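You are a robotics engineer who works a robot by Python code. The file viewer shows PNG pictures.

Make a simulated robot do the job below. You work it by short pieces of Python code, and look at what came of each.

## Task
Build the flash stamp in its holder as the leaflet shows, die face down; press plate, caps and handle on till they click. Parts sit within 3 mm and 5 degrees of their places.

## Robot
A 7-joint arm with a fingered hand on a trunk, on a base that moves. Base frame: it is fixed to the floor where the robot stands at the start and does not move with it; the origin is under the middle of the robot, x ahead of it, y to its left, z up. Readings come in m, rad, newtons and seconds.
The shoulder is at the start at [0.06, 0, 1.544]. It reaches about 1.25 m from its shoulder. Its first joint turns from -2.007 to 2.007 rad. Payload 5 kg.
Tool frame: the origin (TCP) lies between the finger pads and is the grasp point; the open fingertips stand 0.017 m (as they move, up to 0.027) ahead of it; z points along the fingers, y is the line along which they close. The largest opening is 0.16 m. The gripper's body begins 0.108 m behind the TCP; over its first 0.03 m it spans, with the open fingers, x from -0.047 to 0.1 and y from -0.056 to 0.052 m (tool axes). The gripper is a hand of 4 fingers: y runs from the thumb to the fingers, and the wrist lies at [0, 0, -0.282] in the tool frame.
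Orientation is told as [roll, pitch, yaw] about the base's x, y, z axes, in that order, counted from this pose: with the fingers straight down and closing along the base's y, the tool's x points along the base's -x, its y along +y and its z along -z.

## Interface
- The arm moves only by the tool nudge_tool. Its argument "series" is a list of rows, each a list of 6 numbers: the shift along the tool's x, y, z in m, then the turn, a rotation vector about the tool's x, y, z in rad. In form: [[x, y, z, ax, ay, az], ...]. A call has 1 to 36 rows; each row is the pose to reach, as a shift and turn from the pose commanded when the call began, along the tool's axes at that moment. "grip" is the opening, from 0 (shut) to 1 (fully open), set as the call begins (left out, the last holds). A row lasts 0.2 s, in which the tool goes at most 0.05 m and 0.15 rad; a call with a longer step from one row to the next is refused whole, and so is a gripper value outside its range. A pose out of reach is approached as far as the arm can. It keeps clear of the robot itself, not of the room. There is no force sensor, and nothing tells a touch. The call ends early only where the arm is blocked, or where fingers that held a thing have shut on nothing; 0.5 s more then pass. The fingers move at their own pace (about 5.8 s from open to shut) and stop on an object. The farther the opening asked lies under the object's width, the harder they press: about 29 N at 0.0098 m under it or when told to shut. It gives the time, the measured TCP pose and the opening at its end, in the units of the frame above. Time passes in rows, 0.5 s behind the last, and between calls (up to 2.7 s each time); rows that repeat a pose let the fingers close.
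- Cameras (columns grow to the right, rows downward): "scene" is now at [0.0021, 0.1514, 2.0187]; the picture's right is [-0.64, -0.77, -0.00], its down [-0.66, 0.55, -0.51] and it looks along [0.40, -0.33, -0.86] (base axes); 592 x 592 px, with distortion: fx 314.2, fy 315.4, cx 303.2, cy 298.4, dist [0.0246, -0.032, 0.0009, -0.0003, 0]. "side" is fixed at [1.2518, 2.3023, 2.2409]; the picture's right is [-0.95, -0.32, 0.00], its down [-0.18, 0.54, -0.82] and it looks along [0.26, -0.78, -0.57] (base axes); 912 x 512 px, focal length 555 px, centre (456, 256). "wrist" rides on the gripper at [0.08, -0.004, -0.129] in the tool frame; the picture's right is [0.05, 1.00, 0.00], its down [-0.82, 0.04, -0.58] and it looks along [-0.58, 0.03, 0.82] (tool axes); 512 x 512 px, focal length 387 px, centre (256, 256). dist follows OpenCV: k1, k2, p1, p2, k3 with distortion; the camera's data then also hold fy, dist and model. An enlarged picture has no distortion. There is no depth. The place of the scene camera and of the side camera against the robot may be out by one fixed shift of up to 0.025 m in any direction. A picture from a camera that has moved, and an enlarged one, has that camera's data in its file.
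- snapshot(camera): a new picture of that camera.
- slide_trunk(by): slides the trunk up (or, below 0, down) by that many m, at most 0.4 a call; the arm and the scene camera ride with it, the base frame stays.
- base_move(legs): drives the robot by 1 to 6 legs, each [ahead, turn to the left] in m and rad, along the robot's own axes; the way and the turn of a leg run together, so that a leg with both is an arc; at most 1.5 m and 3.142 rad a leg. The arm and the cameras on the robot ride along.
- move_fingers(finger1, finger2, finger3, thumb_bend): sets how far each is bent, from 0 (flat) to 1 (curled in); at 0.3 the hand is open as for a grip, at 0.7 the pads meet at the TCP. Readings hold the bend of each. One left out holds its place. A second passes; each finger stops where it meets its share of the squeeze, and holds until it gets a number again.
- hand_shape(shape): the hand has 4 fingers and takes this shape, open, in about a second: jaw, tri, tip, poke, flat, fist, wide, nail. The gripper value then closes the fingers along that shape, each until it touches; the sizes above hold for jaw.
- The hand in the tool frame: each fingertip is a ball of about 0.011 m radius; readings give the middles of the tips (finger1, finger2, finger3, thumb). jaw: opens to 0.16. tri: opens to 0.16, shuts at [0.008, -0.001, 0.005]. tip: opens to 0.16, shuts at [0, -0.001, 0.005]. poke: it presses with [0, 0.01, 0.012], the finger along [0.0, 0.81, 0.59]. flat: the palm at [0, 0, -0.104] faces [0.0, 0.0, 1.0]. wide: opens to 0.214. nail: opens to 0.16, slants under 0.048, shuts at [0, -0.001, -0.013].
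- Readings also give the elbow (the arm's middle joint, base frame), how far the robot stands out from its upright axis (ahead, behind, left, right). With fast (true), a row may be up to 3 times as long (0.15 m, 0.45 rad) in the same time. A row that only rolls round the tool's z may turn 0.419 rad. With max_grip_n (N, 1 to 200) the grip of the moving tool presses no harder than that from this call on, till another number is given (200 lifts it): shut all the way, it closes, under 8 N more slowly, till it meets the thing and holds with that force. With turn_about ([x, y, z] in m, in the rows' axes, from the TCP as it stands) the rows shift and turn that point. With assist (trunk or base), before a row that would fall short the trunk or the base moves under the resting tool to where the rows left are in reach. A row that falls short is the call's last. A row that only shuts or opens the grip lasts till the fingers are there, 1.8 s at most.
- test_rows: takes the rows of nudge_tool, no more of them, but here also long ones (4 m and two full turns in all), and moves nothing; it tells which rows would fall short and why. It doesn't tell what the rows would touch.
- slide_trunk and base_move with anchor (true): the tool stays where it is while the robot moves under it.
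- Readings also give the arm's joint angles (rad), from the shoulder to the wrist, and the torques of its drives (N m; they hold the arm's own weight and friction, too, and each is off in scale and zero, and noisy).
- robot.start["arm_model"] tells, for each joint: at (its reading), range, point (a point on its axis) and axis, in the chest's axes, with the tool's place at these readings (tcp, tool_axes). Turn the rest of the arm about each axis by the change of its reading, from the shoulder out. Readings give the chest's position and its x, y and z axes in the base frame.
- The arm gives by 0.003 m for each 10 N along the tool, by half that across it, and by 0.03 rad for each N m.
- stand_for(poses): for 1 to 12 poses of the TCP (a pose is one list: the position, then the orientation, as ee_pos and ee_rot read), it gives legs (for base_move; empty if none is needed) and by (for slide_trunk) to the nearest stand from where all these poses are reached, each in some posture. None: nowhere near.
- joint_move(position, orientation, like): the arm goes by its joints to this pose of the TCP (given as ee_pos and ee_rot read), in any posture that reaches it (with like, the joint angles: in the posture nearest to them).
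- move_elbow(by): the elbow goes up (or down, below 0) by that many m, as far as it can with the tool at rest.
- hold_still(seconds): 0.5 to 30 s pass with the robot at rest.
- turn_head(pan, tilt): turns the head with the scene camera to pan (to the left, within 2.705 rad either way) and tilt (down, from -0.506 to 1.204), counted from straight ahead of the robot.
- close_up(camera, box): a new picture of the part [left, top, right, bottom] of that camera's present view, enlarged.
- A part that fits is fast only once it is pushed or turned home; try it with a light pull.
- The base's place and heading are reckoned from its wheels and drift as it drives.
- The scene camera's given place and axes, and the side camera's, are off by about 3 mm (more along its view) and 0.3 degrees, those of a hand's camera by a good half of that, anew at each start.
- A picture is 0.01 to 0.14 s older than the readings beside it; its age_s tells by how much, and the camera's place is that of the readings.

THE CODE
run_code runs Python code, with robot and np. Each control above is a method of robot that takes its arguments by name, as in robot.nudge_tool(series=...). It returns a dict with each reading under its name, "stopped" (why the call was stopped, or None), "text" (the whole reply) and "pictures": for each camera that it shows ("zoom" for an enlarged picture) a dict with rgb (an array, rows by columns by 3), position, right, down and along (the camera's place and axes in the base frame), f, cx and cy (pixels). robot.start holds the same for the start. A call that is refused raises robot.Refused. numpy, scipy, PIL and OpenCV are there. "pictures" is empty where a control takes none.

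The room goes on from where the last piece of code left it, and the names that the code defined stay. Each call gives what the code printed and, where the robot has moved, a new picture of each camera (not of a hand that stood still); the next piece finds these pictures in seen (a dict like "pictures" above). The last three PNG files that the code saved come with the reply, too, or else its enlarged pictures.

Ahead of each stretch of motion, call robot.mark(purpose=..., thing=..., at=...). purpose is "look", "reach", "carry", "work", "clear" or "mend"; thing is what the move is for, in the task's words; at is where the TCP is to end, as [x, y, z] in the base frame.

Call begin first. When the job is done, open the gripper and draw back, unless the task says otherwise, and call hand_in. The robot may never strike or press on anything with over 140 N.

Request:
begin()

```text
The code runs in /workdir/runs/start0.
clock: 0.0
ee_pos: [-0.0385, -0.5433, 1.1228]
ee_rot: [0.0, -0.001, -0.001]
opening: 0.1601
shape: jaw
bend: [0.3, 0.3, 0.3, 0.3]
fingertips: [[0.0302, 0.0898, 0.0075], [0.0, 0.0898, 0.0073], [-0.0297, 0.0895, 0.0065], [-0.0003, -0.0915, 0.0037]]
joint angles: [1.312, 0.941, -0.52, 2.058, 1.124, 0.463, 1.995]
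joint torques: [1.4, -36.4, -6.51, -4.82, 0.17, -0.36, 0.01]
elbow: [0.1464, -0.4174, 1.8077]
trunk travel left (down, up): [-0.899, 0.091]
robot x, y, heading: [0.0007, 0.0033, -0.001]
stands out: [0.31, 0.31, 0.35, 0.652]
chest position: [0.0015, -0.0, 1.5442]
chest axes: [[1.0, 0.0, 0.0], [0.0, 1.0, 0.0002], [0.0, -0.0002, 1.0]]
head pan, tilt: [-0.691, 1.03]
at 0 s; pictures: scene, wrist, side
```

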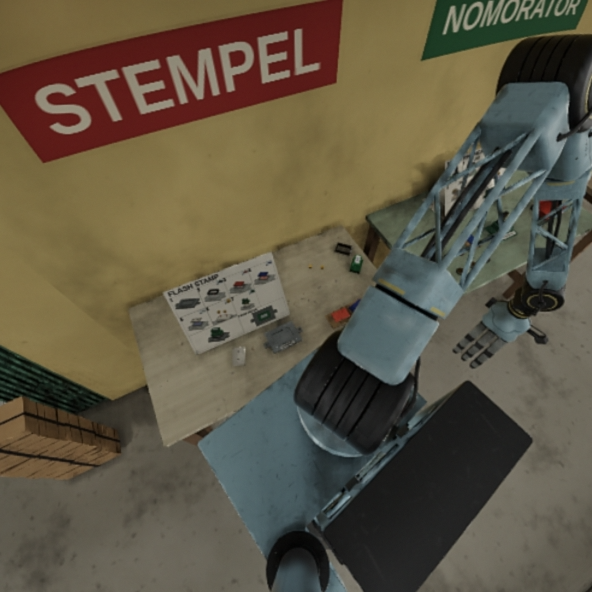

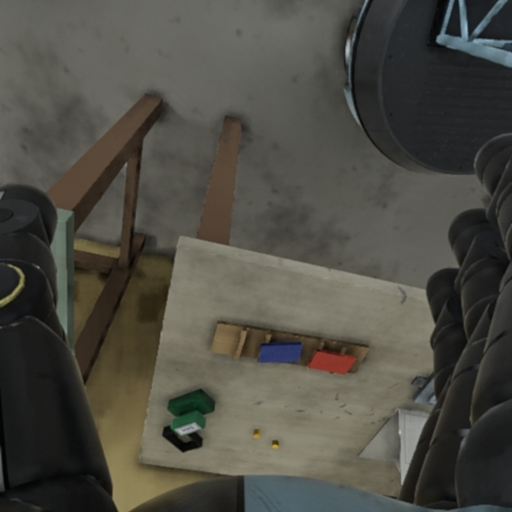

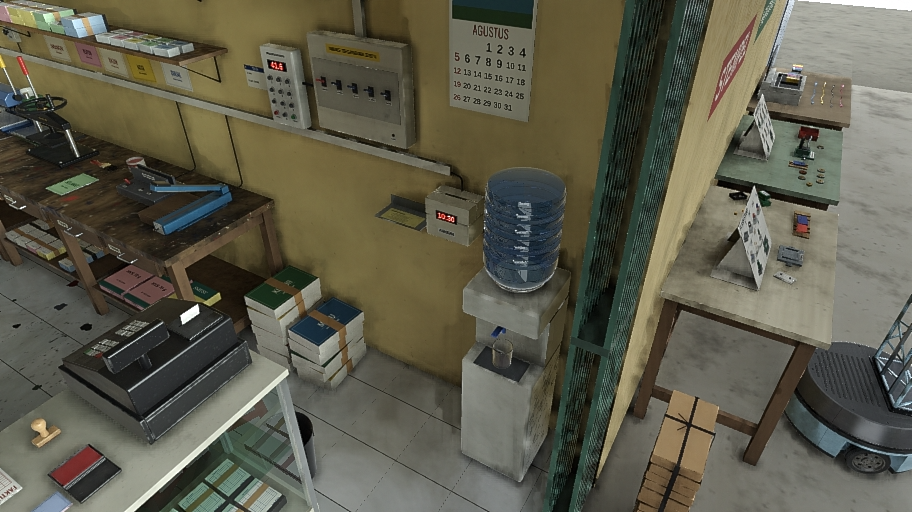

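```python
from PIL import Image
import cv2
print(robot.start.keys())
print(robot.start['arm_model'])
for k,v in robot.start['pictures'].items():
    print(k,{a:b for a,b in v.items() if a!='rgb'})
r=robot.close_up(camera='scene',box=[160,240,300,380]); z=r['pictures']['zoom']; print(z['rgb'].shape,{a:b for a,b in z.items() if a!='rgb'})
Image.fromarray(z['rgb']).save('a.png')
r=robot.close_up(camera='scene',box=[220,290,320,390]); z=r['pictures']['zoom']
Image.fromarray(z['rgb']).save('b.png')
r=robot.close_up(camera='scene',box=[285,230,385,330]); z=r['pictures']['zoom']
Image.fromarray(z['rgb']).save('c.png')
```

```text
dict_keys(['stopped', 'text', 'clock', 'ee_pos', 'ee_rot', 'opening', 'shape', 'bend', 'fingertips', 'joint angles', 'joint torques', 'elbow', 'trunk travel left (down, up)', 'robot x, y, heading', 'stands out', 'chest position', 'chest axes', 'head pan, tilt', 'pictures', 'arm_model'])
{'at': [1.31266, 0.94038, -0.52028, 2.05862, 1.12364, 0.46181, 1.99526], 'range': [[-1.95477, 1.95477], [-0.31416, 2.70526], [-2.56563, 2.56563], [0.03491, 2.56563], [-2.86234, 2.86234], [-2.00713, 2.00713], [-3.00197, 3.00197]], 'point': [[0.06, 0.0003, -0.0999], [0.06, 0.0003, 0.0001], [0.0909, -0.1166, 0.0884], [0.1478, -0.4164, 0.2641], [0.0887, -0.4858, 0.1404], [-0.0385, -0.5431, -0.1402], [-0.0384, -0.5431, -0.2102]], 'axis': [[0.0, -0.0002, -1.0], [0.9669, 0.2553, -0.0001], [0.2062, -0.7809, 0.5896], [0.9137, -0.0619, -0.4016], [-0.4059, -0.1831, -0.8954], [0.4114, -0.9115, -0.0001], [0.0002, 0.0002, -1.0]], 'slides': [False, False, False, False, False, False, False], 'tcp': [-0.0384, -0.5431, -0.4219], 'tool_axes': [[-1.0, 0.0006, -0.0002], [0.0006, 1.0, 0.0002], [0.0002, 0.0002, -1.0]]}
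scene {'position': array([0.0021, 0.1514, 2.0187]), 'right': array([-6.373e-01, -7.707e-01, -2.000e-04]), 'down': array([-0.6606,  0.5463, -0.5149]), 'along': array([ 0.3969, -0.328 , -0.8573]), 'f': 314.2, 'cx': 303.2, 'cy': 298.4, 'fy': 315.4, 'dist': array([ 0.0246, -0.032 ,  0.0009, -0.0003,  0.    ]), 'model': 'radial', 'age_s': 0.043}
wrist {'position': array([-0.1182, -0.5481,  1.2522]), 'right': array([-0.0526,  0.9986, -0.    ]), 'down': array([0.8151, 0.0428, 0.5777]), 'along': array([ 0.577 ,  0.0304, -0.8162]), 'f': 386.9, 'cx': 256.0, 'cy': 256.0, 'age_s': 0.025}
side {'position': array([1.2518, 2.3023, 2.2409]), 'right': array([-0.947 , -0.3211,  0.    ]), 'down': array([-0.1839,  0.5424, -0.8197]), 'along': array([ 0.2632, -0.7763, -0.5727]), 'f': 555.3, 'cx': 456.0, 'cy': 256.0, 'age_s': 0.031}
(592, 592, 3) {'position': array([0.0021, 0.1514, 2.0187]), 'right': array([-6.373e-01, -7.707e-01, -2.000e-04]), 'down': array([-0.6606,  0.5463, -0.5149]), 'along': array([ 0.3969, -0.328 , -0.8573]), 'f': 1334.9, 'cx': 605.7, 'cy': 247.2, 'age_s': 0.043}
at 0 s; pictures: a.png, b.png, c.png
```

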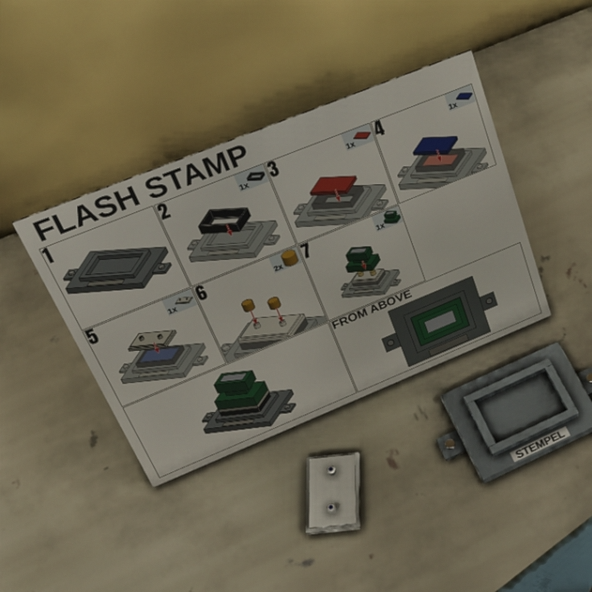

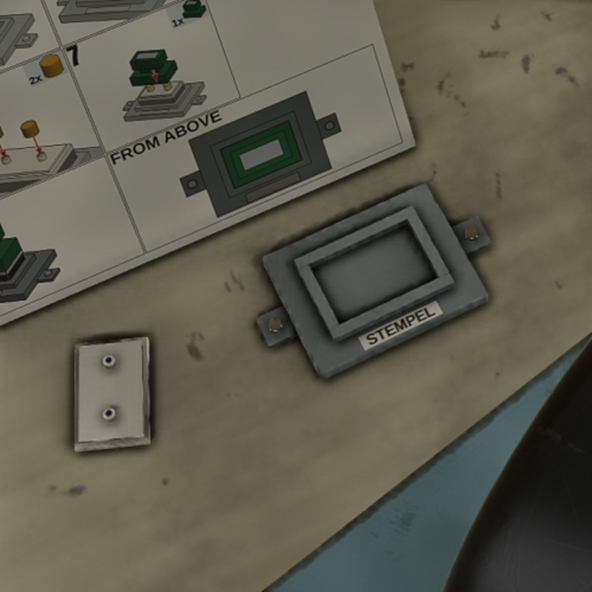

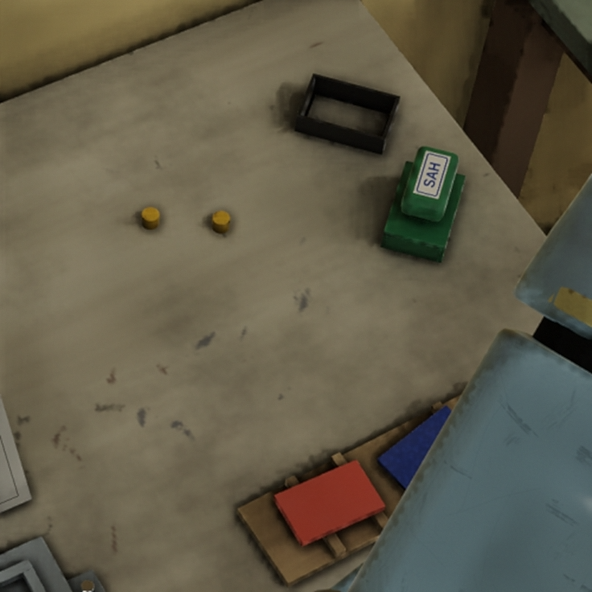

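```python
def cu(cam,box,name=None):
    r=robot.close_up(camera=cam,box=[int(b) for b in box]); z=r['pictures']['zoom']
    if name: Image.fromarray(z['rgb']).save(name)
    return z
cu('scene',[165,265,225,325],'a.png');cu('scene',[220,250,280,310],'b.png');cu('scene',[180,295,240,355],'c.png')
```

```text
at 0 s; pictures: a.png, b.png, c.png
```

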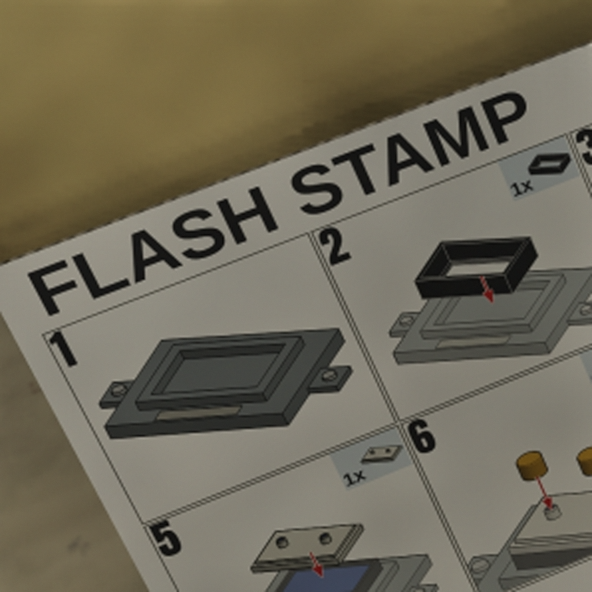

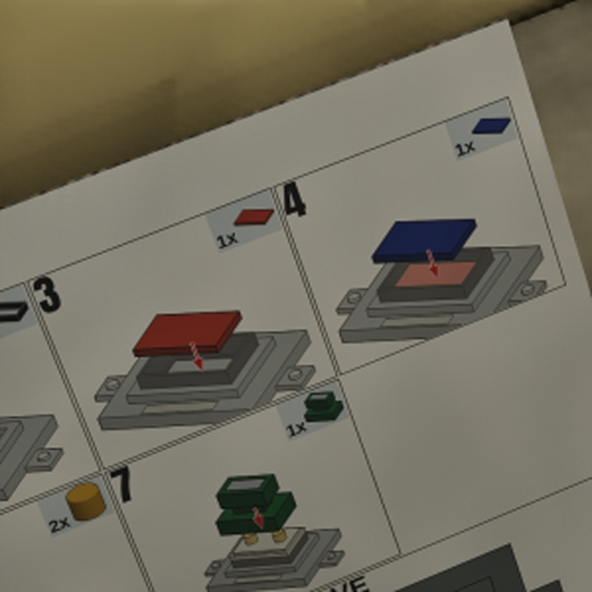

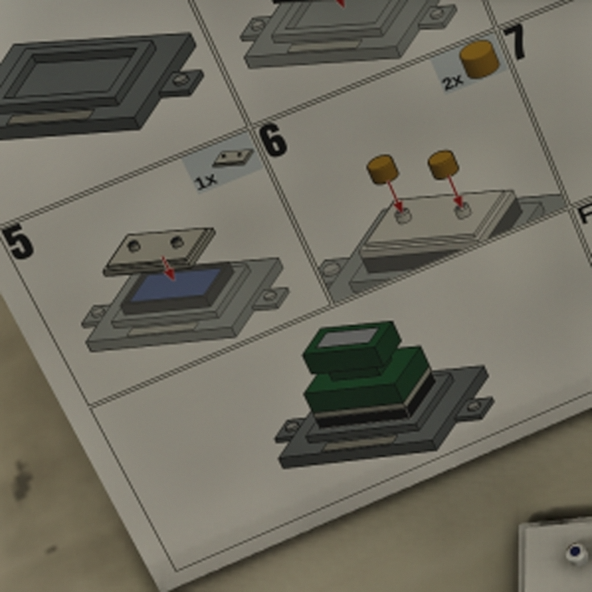

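```python
cu('scene',[230,285,290,345],'a.png');cu('wrist',[200,280,380,460],'b.png');cu('side',[710,170,840,300],'c.png')
```

```text
at 0 s; pictures: a.png, b.png, c.png
```

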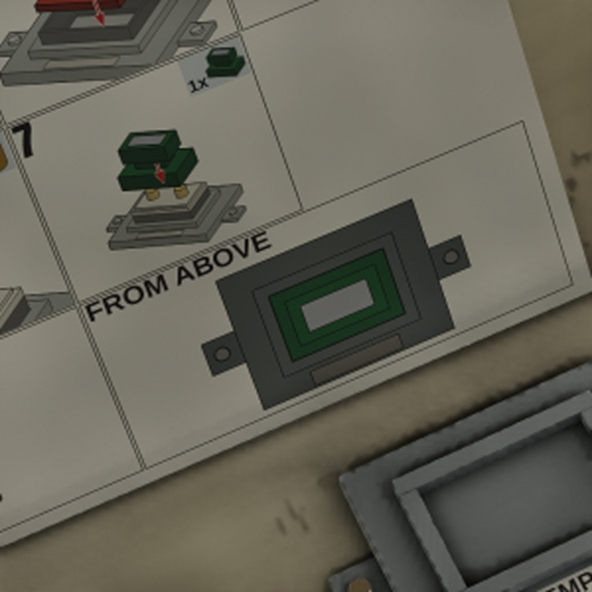

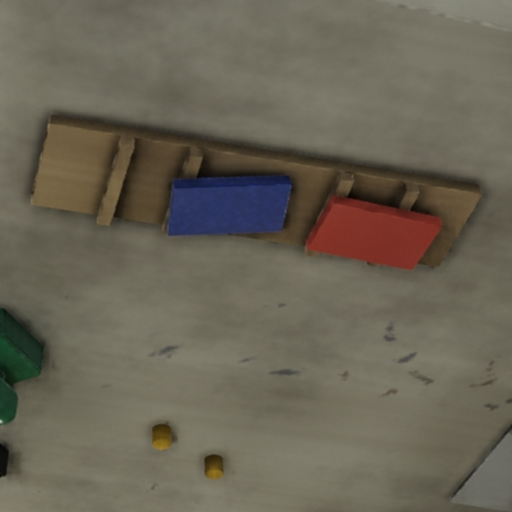

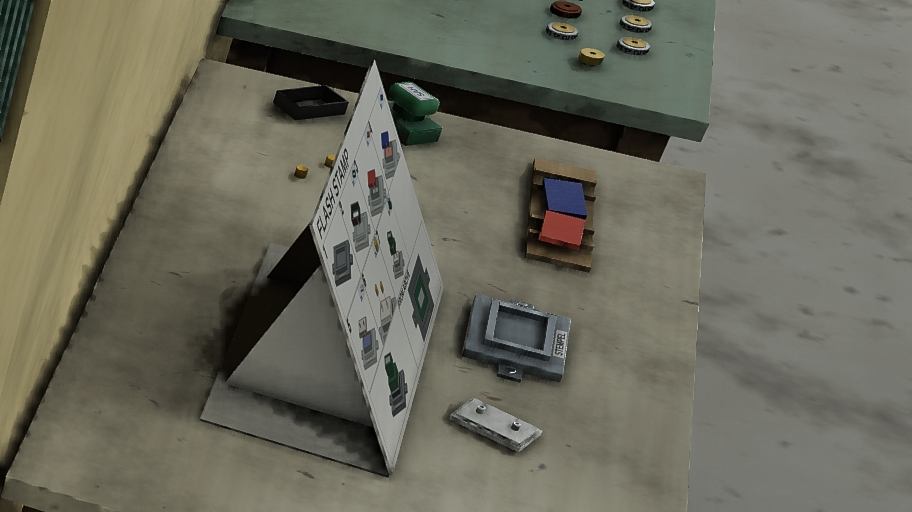

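```python
Z={}
Z['w_rack']=cu('wrist',[245,315,331,401],'a.png');Z['side_rack']=cu('side',[775,205,835,245],'b.png');Z['w_frame']=cu('wrist',[145,378,231,464],'c.png')
for k,z in Z.items(): print(k,z['rgb'].shape,{a:b for a,b in z.items() if a!='rgb'})
```

```text
w_rack (512, 512, 3) {'position': array([-0.1182, -0.5481,  1.2522]), 'right': array([-0.0526,  0.9986, -0.    ]), 'down': array([0.8151, 0.0428, 0.5777]), 'along': array([ 0.577 ,  0.0304, -0.8162]), 'f': 2303.2, 'cx': 65.5, 'cy': -351.3, 'age_s': 0.025}
side_rack (512, 912, 3) {'position': array([1.2518, 2.3023, 2.2409]), 'right': array([-0.947 , -0.3211,  0.    ]), 'down': array([-0.1839,  0.5424, -0.8197]), 'along': array([ 0.2632, -0.7763, -0.5727]), 'f': 7107.3, 'cx': -4011.2, 'cy': 652.8, 'age_s': 0.031}
w_frame (512, 512, 3) {'position': array([-0.1182, -0.5481,  1.2522]), 'right': array([-0.0526,  0.9986, -0.    ]), 'down': array([0.8151, 0.0428, 0.5777]), 'along': array([ 0.577 ,  0.0304, -0.8162]), 'f': 2303.2, 'cx': 660.8, 'cy': -726.3, 'age_s': 0.025}
at 0 s; pictures: a.png, b.png, c.png
```

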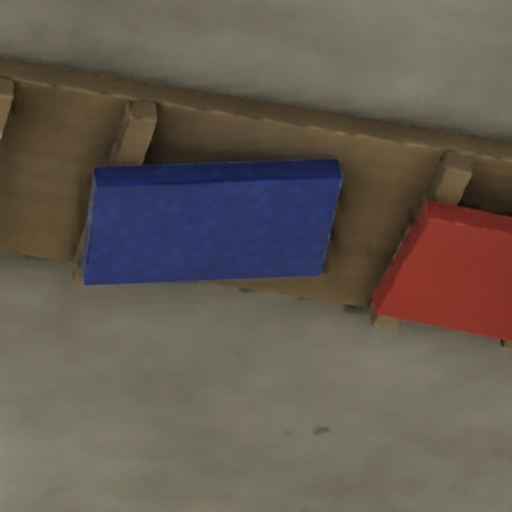

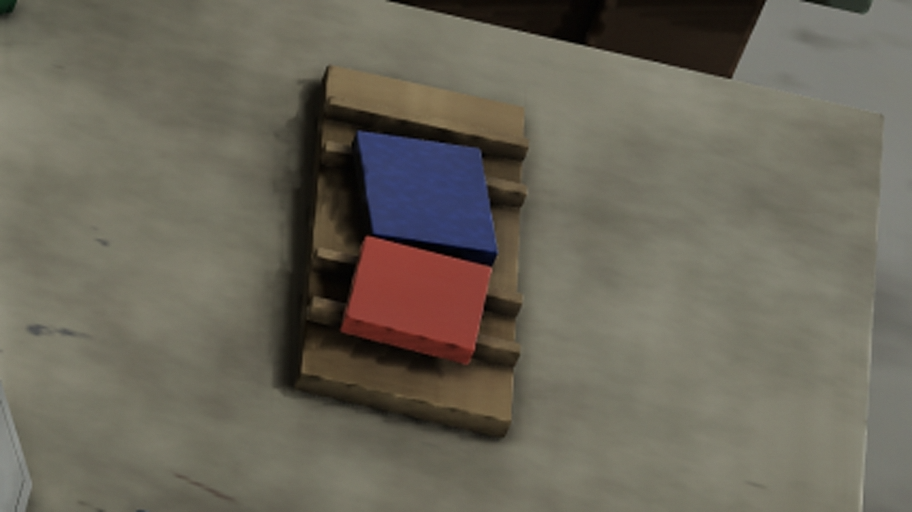

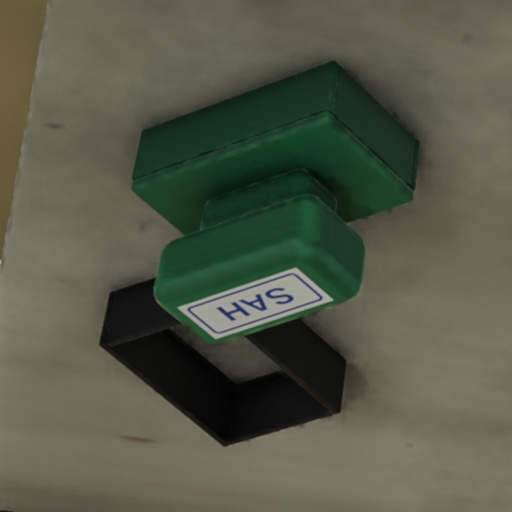

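```python
def ray(z,u,v):
    if 'dist' in z and z.get('dist') is not None:
        K=np.array([[z['f'],0,z['cx']],[0,z['fy'],z['cy']],[0,0,1.]])
        x,y=cv2.undistortPoints(np.array([[[u,v]]],float),K,np.array(z['dist']))[0,0]
    else:
        x=(u-z['cx'])/z['f']; y=(v-z['cy'])/z['f']
    d=z['right']*x+z['down']*y+z['along']
    return np.array(z['position'],float),d/np.linalg.norm(d)
def proj(z,P):
    d=np.atleast_2d(P)-z['position']
    X=d@z['right'];Y=d@z['down'];W=d@z['along']
    return np.stack([z['cx']+z['f']*X/W,z['cy']+z['f']*Y/W],-1)
def onz(z,u,v,h,sh=np.zeros(3)):
    o,d=ray(z,u,v);o=o+sh;return o+d*(h-o[2])/d[2]
def tri(rs):
    A=np.zeros((3,3));b=np.zeros(3)
    for o,d in rs:
        M=np.eye(3)-np.outer(d,d);A+=M;b+=M@o
    P=np.linalg.solve(A,b)
    return P,[float(np.linalg.norm(np.cross(P-o,d))) for o,d in rs]
def crop(z,box,name,s=3,pts=None,grid=20):
    from PIL import ImageDraw
    im=Image.fromarray(z['rgb']).crop(box); im=im.resize((im.width*s,im.height*s),Image.BICUBIC)
    dr=ImageDraw.Draw(im)
    if grid:
        for x in range((box[0]//grid+1)*grid,box[2],grid):
            X=(x-box[0])*s; dr.line([(X,0),(X,6)],fill=(255,255,0)); dr.text((X+1,6),str(x),fill=(255,255,0))
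        for y in range((box[1]//grid+1)*grid,box[3],grid):
            Y=(y-box[1])*s; dr.line([(0,Y),(6,Y)],fill=(255,255,0)); dr.text((7,Y-4),str(y),fill=(255,255,0))
    if pts is not None:
        for p in pts:
            X=(p[0]-box[0])*s;Y=(p[1]-box[1])*s; dr.ellipse([X-2,Y-2,X+2,Y+2],outline=(255,0,255))
    im.save(name)
Z['s_hold']=cu('scene',[220,290,320,390])
Z['s_right']=cu('scene',[285,230,385,330])
Z['w_red']=cu('wrist',[290,320,376,406],'a.png')
Z['w_caps']=cu('wrist',[222,396,308,482],'b.png')
Z['side_hold']=cu('side',[715,215,867,300],'c.png')
```

```text
at 0 s; pictures: a.png, b.png, c.png
```

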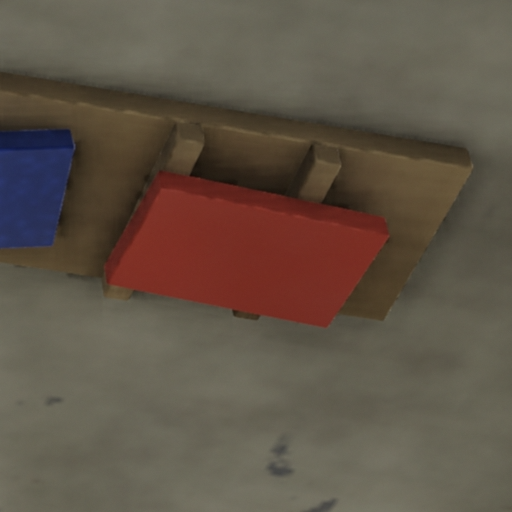

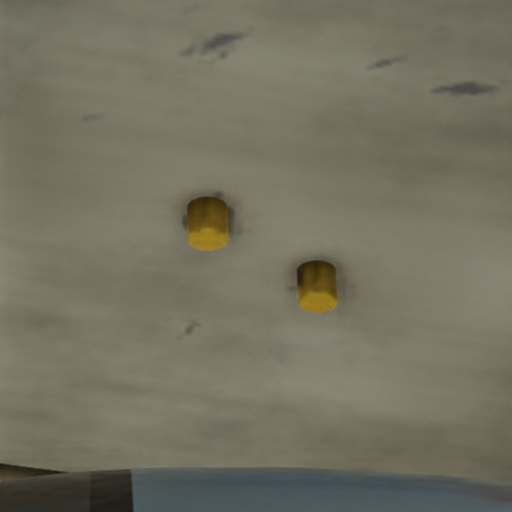

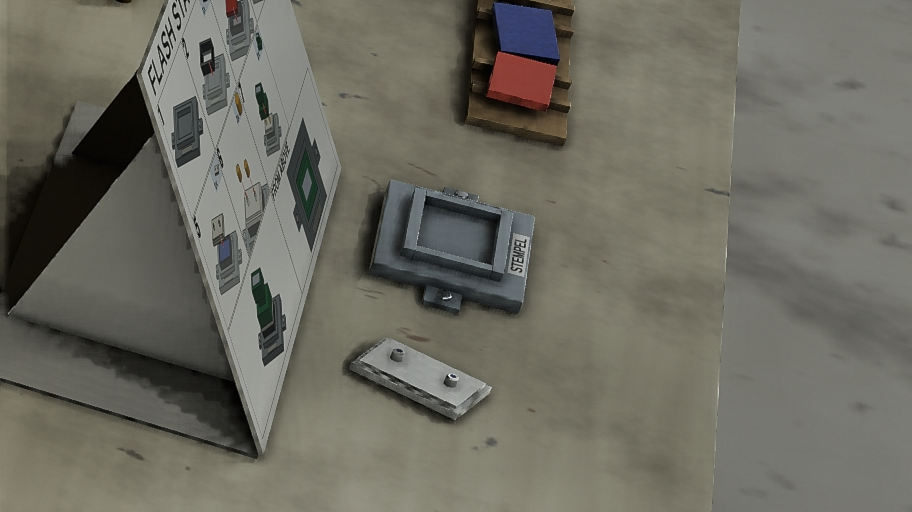

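```python
crop(Z['s_right'],(230,380,470,592),'a.png',4)
crop(Z['s_right'],(280,60,480,270),'b.png',4)
crop(Z['s_hold'],(240,170,500,390),'c.png',4)
```

```text
at 0 s; pictures: a.png, b.png, c.png
```

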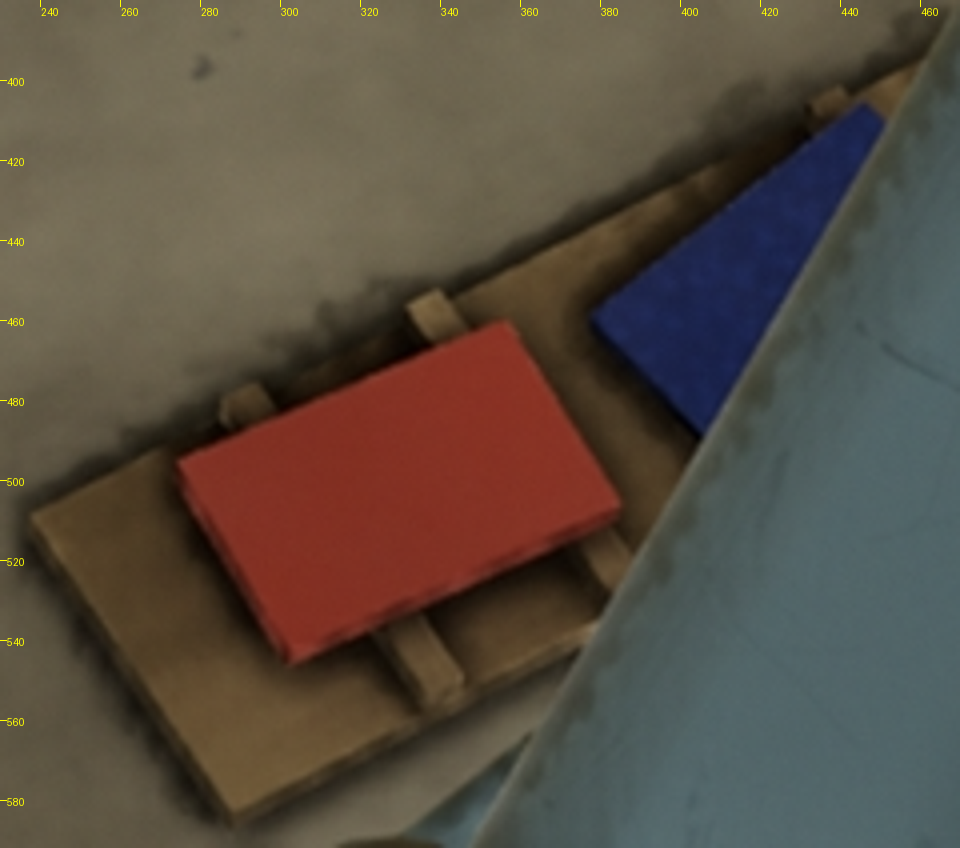

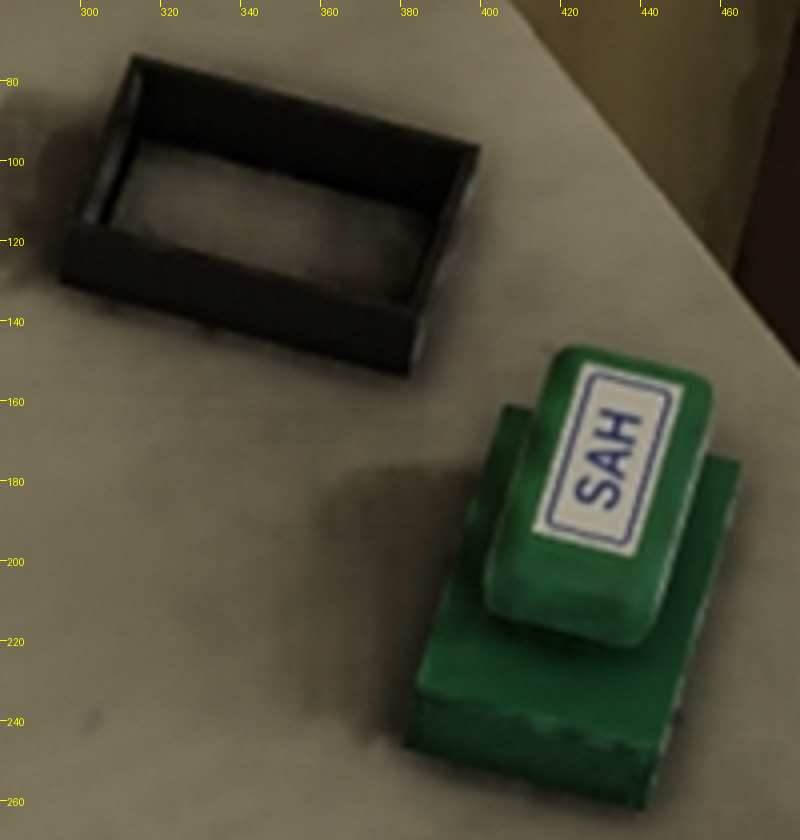

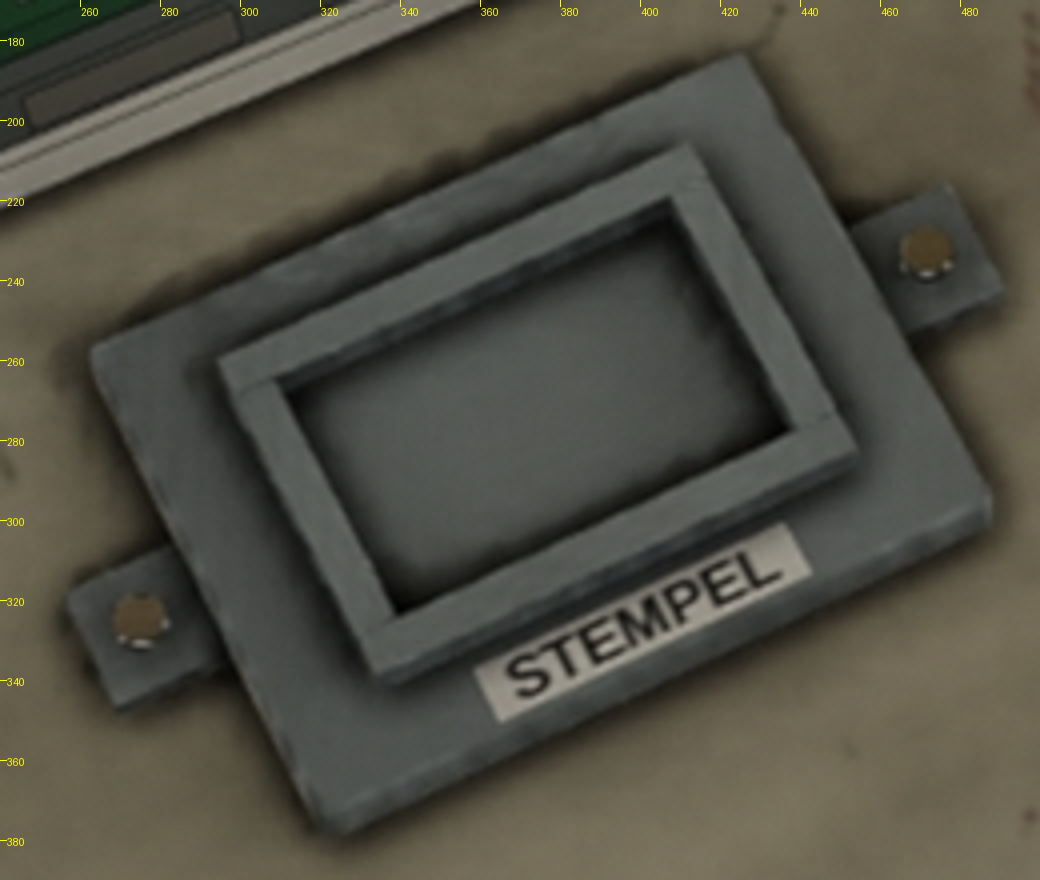

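```python
np.set_printoptions(precision=4,suppress=True,linewidth=150)
Z['side_all']=cu('side',[710,170,840,300])
obs={
'red_fl':[('s_right',274.5,495),('w_red',328,326),('side_rack',342,317)],
'red_fr':[('s_right',357,460),('w_red',108,284),('side_rack',366,237)],
'red_nr':[('s_right',385.5,506),('w_red',160,188),('side_rack',491,267)],
'red_nl':[('s_right',302.5,542),('w_red',389,235),('side_rack',473,348)],
'blue_fl':[('s_right',378,459),('w_rack',321,275),('side_rack',373,235)],
'blue_fr':[('s_right',446,405.5),('w_rack',84,284),('side_rack',356,131)],
'blue_nr':[('w_rack',97,186),('side_rack',480,148)],
'blue_nl':[('w_rack',342,177),('side_rack',497,253)],
'cap1':[('s_right',221.5,216.5),('w_caps',208,238),('side_all',331,157)],
'cap2':[('s_right',150.5,213.5),('w_caps',318,301),('side_all',301,168)],
'lab1':[('s_right',425.8,150.5),('w_frame',216,338)],
'lab2':[('s_right',450.8,156),('w_frame',177,308)],
'lab3':[('s_right',438.5,198.5),('w_frame',296,267)],
'lab4':[('s_right',413.2,192.5),('w_frame',334,299)],
'rack_fl':[('s_right',237.5,509),('w_red',385,319),('side_rack',298,372)],
'rack_nl':[('s_right',288.5,582),('w_red',472,166),('side_rack',510,421)],
'frame_f':[('s_right',313.5,74),('w_frame',224,446)],
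'frame_r':[('s_right',400,96.5),('w_frame',99,345)],
}
for k,o in obs.items():
    a=[ray(Z[c],u,v) for c,u,v in o]
    print(k,*tri(a[:2]),'|',(tri(a[1:])[0],tri([a[0],a[2]])[0]) if len(a)>2 else '')
```

```text
red_fl [ 0.4266 -0.359   0.8181] [0.0074618958886660085, 0.007461895888666008] | (array([ 0.4317, -0.3618,  0.8185]), array([ 0.4266, -0.3573,  0.8151]))
red_fr [ 0.409  -0.4258  0.8196] [0.007882242535585483, 0.007882242535585348] | (array([ 0.4145, -0.4287,  0.819 ]), array([ 0.4092, -0.4242,  0.815 ]))
red_nr [ 0.3688 -0.4162  0.818 ] [0.008311991349571234, 0.008311991349571215] | (array([ 0.3731, -0.4196,  0.8189]), array([ 0.3679, -0.4134,  0.8158]))
red_nl [ 0.3858 -0.3489  0.8177] [0.007818887500928847, 0.007818887500928896] | (array([ 0.3895, -0.3522,  0.8193]), array([ 0.3846, -0.3463,  0.8168]))
blue_fl [ 0.402  -0.4418  0.8123] [0.007773359493239461, 0.007773359493239285] | (array([ 0.4075, -0.4448,  0.8117]), array([ 0.4022, -0.4403,  0.8079]))
blue_fr [ 0.3998 -0.5099  0.8203] [0.007902092119145587, 0.007902092119145734] | (array([ 0.4058, -0.5137,  0.8194]), array([ 0.4008, -0.5086,  0.8156]))
blue_nr [ 0.3631 -0.5125  0.8207] [0.0030845577726858323, 0.003084557772685831] | 
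blue_nl [ 0.3652 -0.444   0.8124] [0.0031142949906677506, 0.0031142949906675893] | 
cap1 [ 0.644  -0.5011  0.8104] [0.006739633930261523, 0.006739633930261426] | (array([ 0.652 , -0.5045,  0.8089]), array([ 0.6476, -0.5012,  0.8042]))
cap2 [ 0.6835 -0.4593  0.8099] [0.007046538925041159, 0.007046538925041089] | (array([ 0.6909, -0.4625,  0.8088]), array([ 0.6866, -0.4587,  0.8042]))
lab1 [ 0.5635 -0.6441  0.8584] [0.006956794201601286, 0.006956794201601172] | 
lab2 [ 0.5465 -0.6549  0.8591] [0.006829744341386061, 0.0068297443413857266] | 
lab3 [ 0.5233 -0.618   0.8585] [0.006957313588193207, 0.006957313588193351] | 
lab4 [ 0.5404 -0.6072  0.8581] [0.007025325422771474, 0.007025325422771399] | 
rack_fl [ 0.4406 -0.3362  0.8037] [0.007651019076453214, 0.007651019076453258] | (array([ 0.4453, -0.3393,  0.8047]), array([ 0.4402, -0.3341,  0.8017]))
rack_nl [ 0.373  -0.3248  0.8029] [0.0074134672009012435, 0.007413467200901189] | (array([ 0.3762, -0.3279,  0.8046]), array([ 0.3714, -0.3222,  0.8023]))
frame_f [ 0.7009 -0.6552  0.82  ] [0.007108353651406048, 0.007108353651406347] | 
frame_r [ 0.6361 -0.6936  0.8207] [0.007002282759686093, 0.007002282759686277] |
at 0 s; pictures: 019_zoom.png
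```

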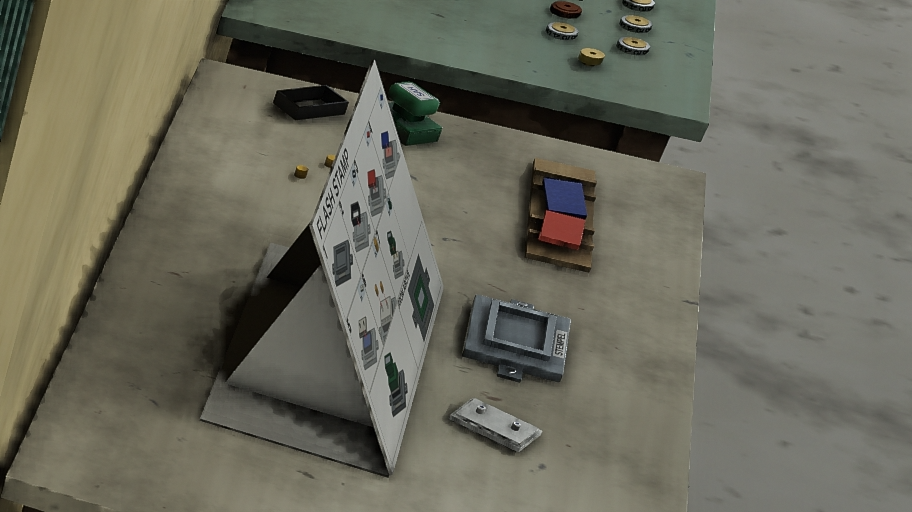

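```python
from scipy.optimize import least_squares
from scipy.spatial.transform import Rotation as Rot
def corr(z,dp,dr):
    z=dict(z);R=Rot.from_rotvec(dr).as_matrix()
    z['position']=z['position']+dp
    for k in('right','down','along'): z[k]=R@z[k]
    return z
obs.update({
'h_in_fl':[('s_hold',309,263.7),('side_hold',416,247)],
'h_in_fr':[('s_hold',407.3,218.7),('side_hold',426,193)],
'h_in_nr':[('s_hold',438.3,277),('side_hold',502,209)],
'h_in_nl':[('s_hold',339.3,324.3),('side_hold',492,264)],
'h_scr_l':[('s_hold',275,324.5),('side_hold',443,294)],
'post_f':[('s_hold',108,359.5),('side_hold',397,351)],
'post_n':[('s_hold',109,412),('side_hold',451,376)],
})
names=list(obs)
P0=np.array([tri([ray(Z[c],u,v) for c,u,v in obs[k]])[0] for k in names])
def cam(c,x):
    s=x[:3]
    if c.startswith('side'): return corr(Z[c],s+x[3:6],x[6:9])
    if c.startswith('s_'): return corr(Z[c],s+x[9:12],x[12:15])
    return corr(Z[c],x[15:18],x[18:21])
def res(x):
    r=list(x[:3]/0.015)+list(x[3:6]/.003)+list(x[6:9]/.004)+list(x[9:12]/.003)+list(x[12:15]/.004)+list(x[15:18]/.0015)+list(x[18:21]/.002)
    for i,k in enumerate(names):
        for c,u,v in obs[k]:
            r+=list((proj(cam(c,x),x[21+3*i:24+3*i])[0]-[u,v])/1.0)
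    return np.array(r)
sol=least_squares(res,np.r_[np.zeros(21),P0.ravel()],x_scale=0.001)
X0=sol.x
print(X0[:21].reshape(-1,3),sol.cost)
PT={k:X0[21+3*i:24+3*i] for i,k in enumerate(names)}
for k in PT: print(k,PT[k])
crop(Z['s_hold'],(50,320,180,470),'a.png',6)
Z['side_plate']=cu('side',[760,240,820,290],'b.png')
Z['side_frame']=cu('side',[720,178,780,212],'c.png')
```

```text
[[ 0.0051 -0.0088  0.0011]
 [-0.001   0.0008 -0.0006]
 [ 0.      0.0027  0.0003]
 [ 0.0012 -0.0011  0.0007]
 [-0.0029 -0.0023  0.0036]
 [-0.0001  0.0001 -0.    ]
 [ 0.0012 -0.0004 -0.0023]] 14.539685759933393
red_fl [ 0.4324 -0.3644  0.8217]
red_fr [ 0.4154 -0.4311  0.8222]
red_nr [ 0.374  -0.4219  0.8222]
red_nl [ 0.3903 -0.3547  0.8226]
blue_fl [ 0.4083 -0.4472  0.8149]
blue_fr [ 0.4068 -0.5158  0.8223]
blue_nr [ 0.364  -0.5146  0.8238]
blue_nl [ 0.366  -0.4463  0.8157]
cap1 [ 0.6529 -0.5068  0.8112]
cap2 [ 0.6919 -0.465   0.8114]
lab1 [ 0.5748 -0.6517  0.8573]
lab2 [ 0.5579 -0.6626  0.8577]
lab3 [ 0.5338 -0.6251  0.8577]
lab4 [ 0.5507 -0.6142  0.8576]
rack_fl [ 0.446  -0.3419  0.8079]
rack_nl [ 0.3769 -0.3306  0.8081]
frame_f [ 0.7131 -0.6632  0.8189]
frame_r [ 0.6488 -0.7022  0.8187]
h_in_fl [ 0.5157 -0.1087  0.8198]
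h_in_fr [ 0.4995 -0.1839  0.8226]
h_in_nr [ 0.4495 -0.1724  0.8257]
h_in_nl [ 0.4659 -0.0979  0.8216]
h_scr_l [ 0.499  -0.0656  0.8088]
post_f [0.546  0.04   0.8197]
post_n [0.5139 0.0602 0.8199]
at 0 s; pictures: a.png, b.png, c.png
```

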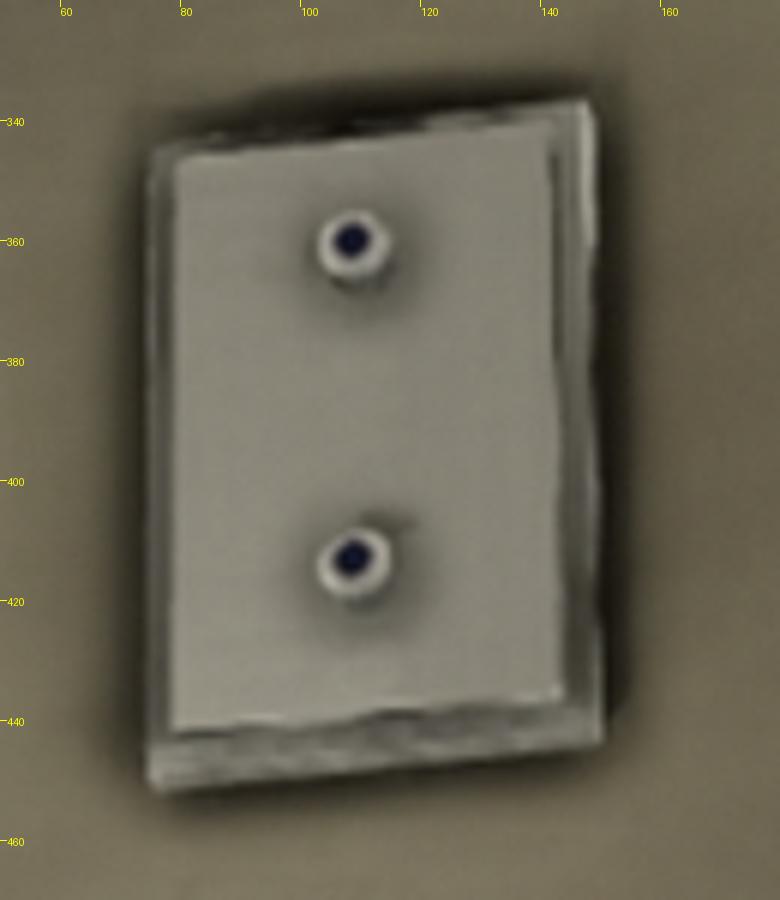

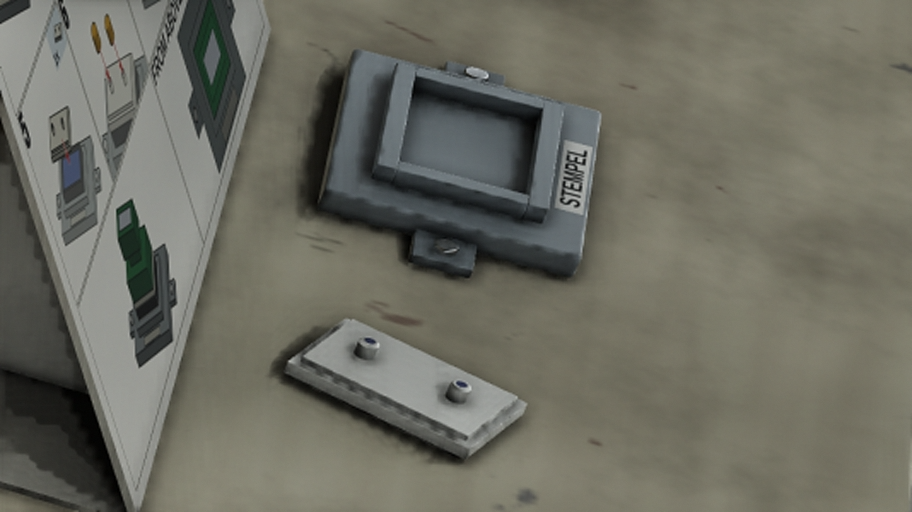

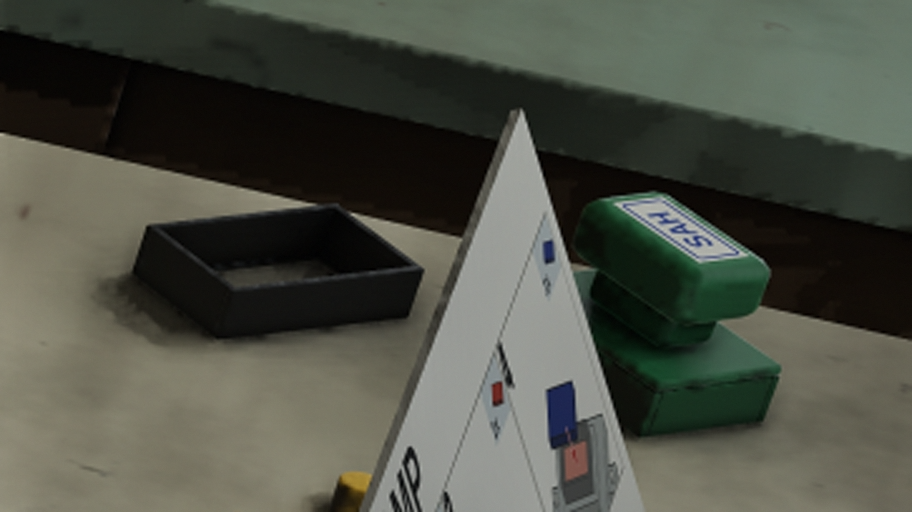

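```python
cu('scene',[440,290,540,390],'a.png')
def C(c): return cam(c,X0)
Z['s_0']=robot.start['pictures']['scene'];Z['w_0']=robot.start['pictures']['wrist'];Z['side_0']=robot.start['pictures']['side']
print('table',onz(C('s_0'),164,446,.8),onz(C('s_0'),129,305,.8),onz(C('w_0'),179,240,.8),onz(C('w_0'),139,462,.8))
Z['s_leaf']=cu('scene',[160,240,300,380])
for nm,a,b in [('TL',(13,222),(311,224)),('TR',(472,51),(374,61)),('BL',(154,487),(392,473)),('BR',(550,315),(442,284))]:
    print(nm,tri([ray(C('s_leaf'),*a),ray(C('side_all'),*b)]))
for nm,a,b in [('f',(313.5,74),(148,226)),('r',(400,96.5),(337,204)),('n',(384,139),(424,268)),('l',(296,115),(233,290))]:
    print('frame',nm,tri([ray(C('s_right'),*a),ray(C('side_frame'),*b)]))
for nm,a,b in [('nb',(382.5,154),(409,316)),('lb',(295,130.5),(219,337))]:
    print('frame',nm,tri([ray(C('s_right'),*a),ray(C('side_frame'),*b)]))
for nm,a,b in [('fl',(309,263.7),(398,162)),('fr',(407.3,218.7),(415,75)),('nr',(438.3,277),(543,108)),('nl',(339.3,324.3),(529,196))]:
    print('holder',nm,tri([ray(C('s_hold'),*a),ray(C('side_plate'),*b)]))
r=robot.stand_for(poses=[[0.668,-0.662,0.815,0,0,0.545],[0.483,-0.141,0.83,0,0,1.35],[0.403,-0.393,0.82,0,0,1.35],[0.53,0.05,0.815,0,0,-0.56],[0.69,-0.465,0.815,0,0,1.35],[0.554,-0.638,0.85,0,0,2.14],[0.668,-0.662,0.95,0,0,0.545],[0.483,-0.141,0.95,0,0,1.35]])
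print(r['text'])
```

```text
table [0.4225 0.4348 0.8   ] [1.0459 0.2943 0.8   ] [ 0.1798 -0.6397  0.8   ] [ 0.7946 -0.7708  0.8   ]
TL (array([0.7909, 0.1459, 1.067 ]), [4.0030670745590175e-05, 4.0030670745601207e-05])
TR (array([ 0.6957, -0.2646,  1.0649]), [0.00035540162431539494, 0.0003554016243151919])
BL (array([0.6432, 0.1795, 0.8075]), [0.0005998604791807449, 0.0005998604791810126])
BR (array([ 0.5501, -0.2296,  0.8086]), [0.0017229409235243265, 0.001722940923524542])
frame f (array([ 0.7119, -0.6616,  0.8196]), [0.0003714818078796479, 0.0003714818078792059])
frame r (array([ 0.6473, -0.7003,  0.8201]), [0.0005284744734376708, 0.0005284744734375238])
frame n (array([ 0.6224, -0.6578,  0.8209]), [0.0005995679699034566, 0.0005995679699033673])
frame l (array([ 0.6871, -0.6189,  0.8209]), [0.0006929666470176037, 0.0006929666470176246])
frame nb (array([ 0.6216, -0.6589,  0.8012]), [0.000590054765254261, 0.0005900547652540558])
frame lb (array([ 0.6864, -0.6193,  0.8017]), [0.00039586035507168705, 0.00039586035507172847])
holder fl (array([ 0.5157, -0.1087,  0.8204]), [0.0006240862347344458, 0.000624086234734262])
holder fr (array([ 0.4994, -0.1839,  0.8214]), [0.0002090504522672701, 0.00020905045226704368])
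holder nr (array([ 0.4497, -0.1726,  0.822 ]), [0.0002573030400287323, 0.00025730304002901896])
holder nl (array([ 0.4655, -0.0977,  0.8209]), [0.00038071157281252554, 0.00038071157281272937])
legs: [[0.0, -0.983], [0.2704, 0.0], [0.0, 0.983]]
by: 0.0
at 0 s; pictures: scene, wrist, side, a.png
```

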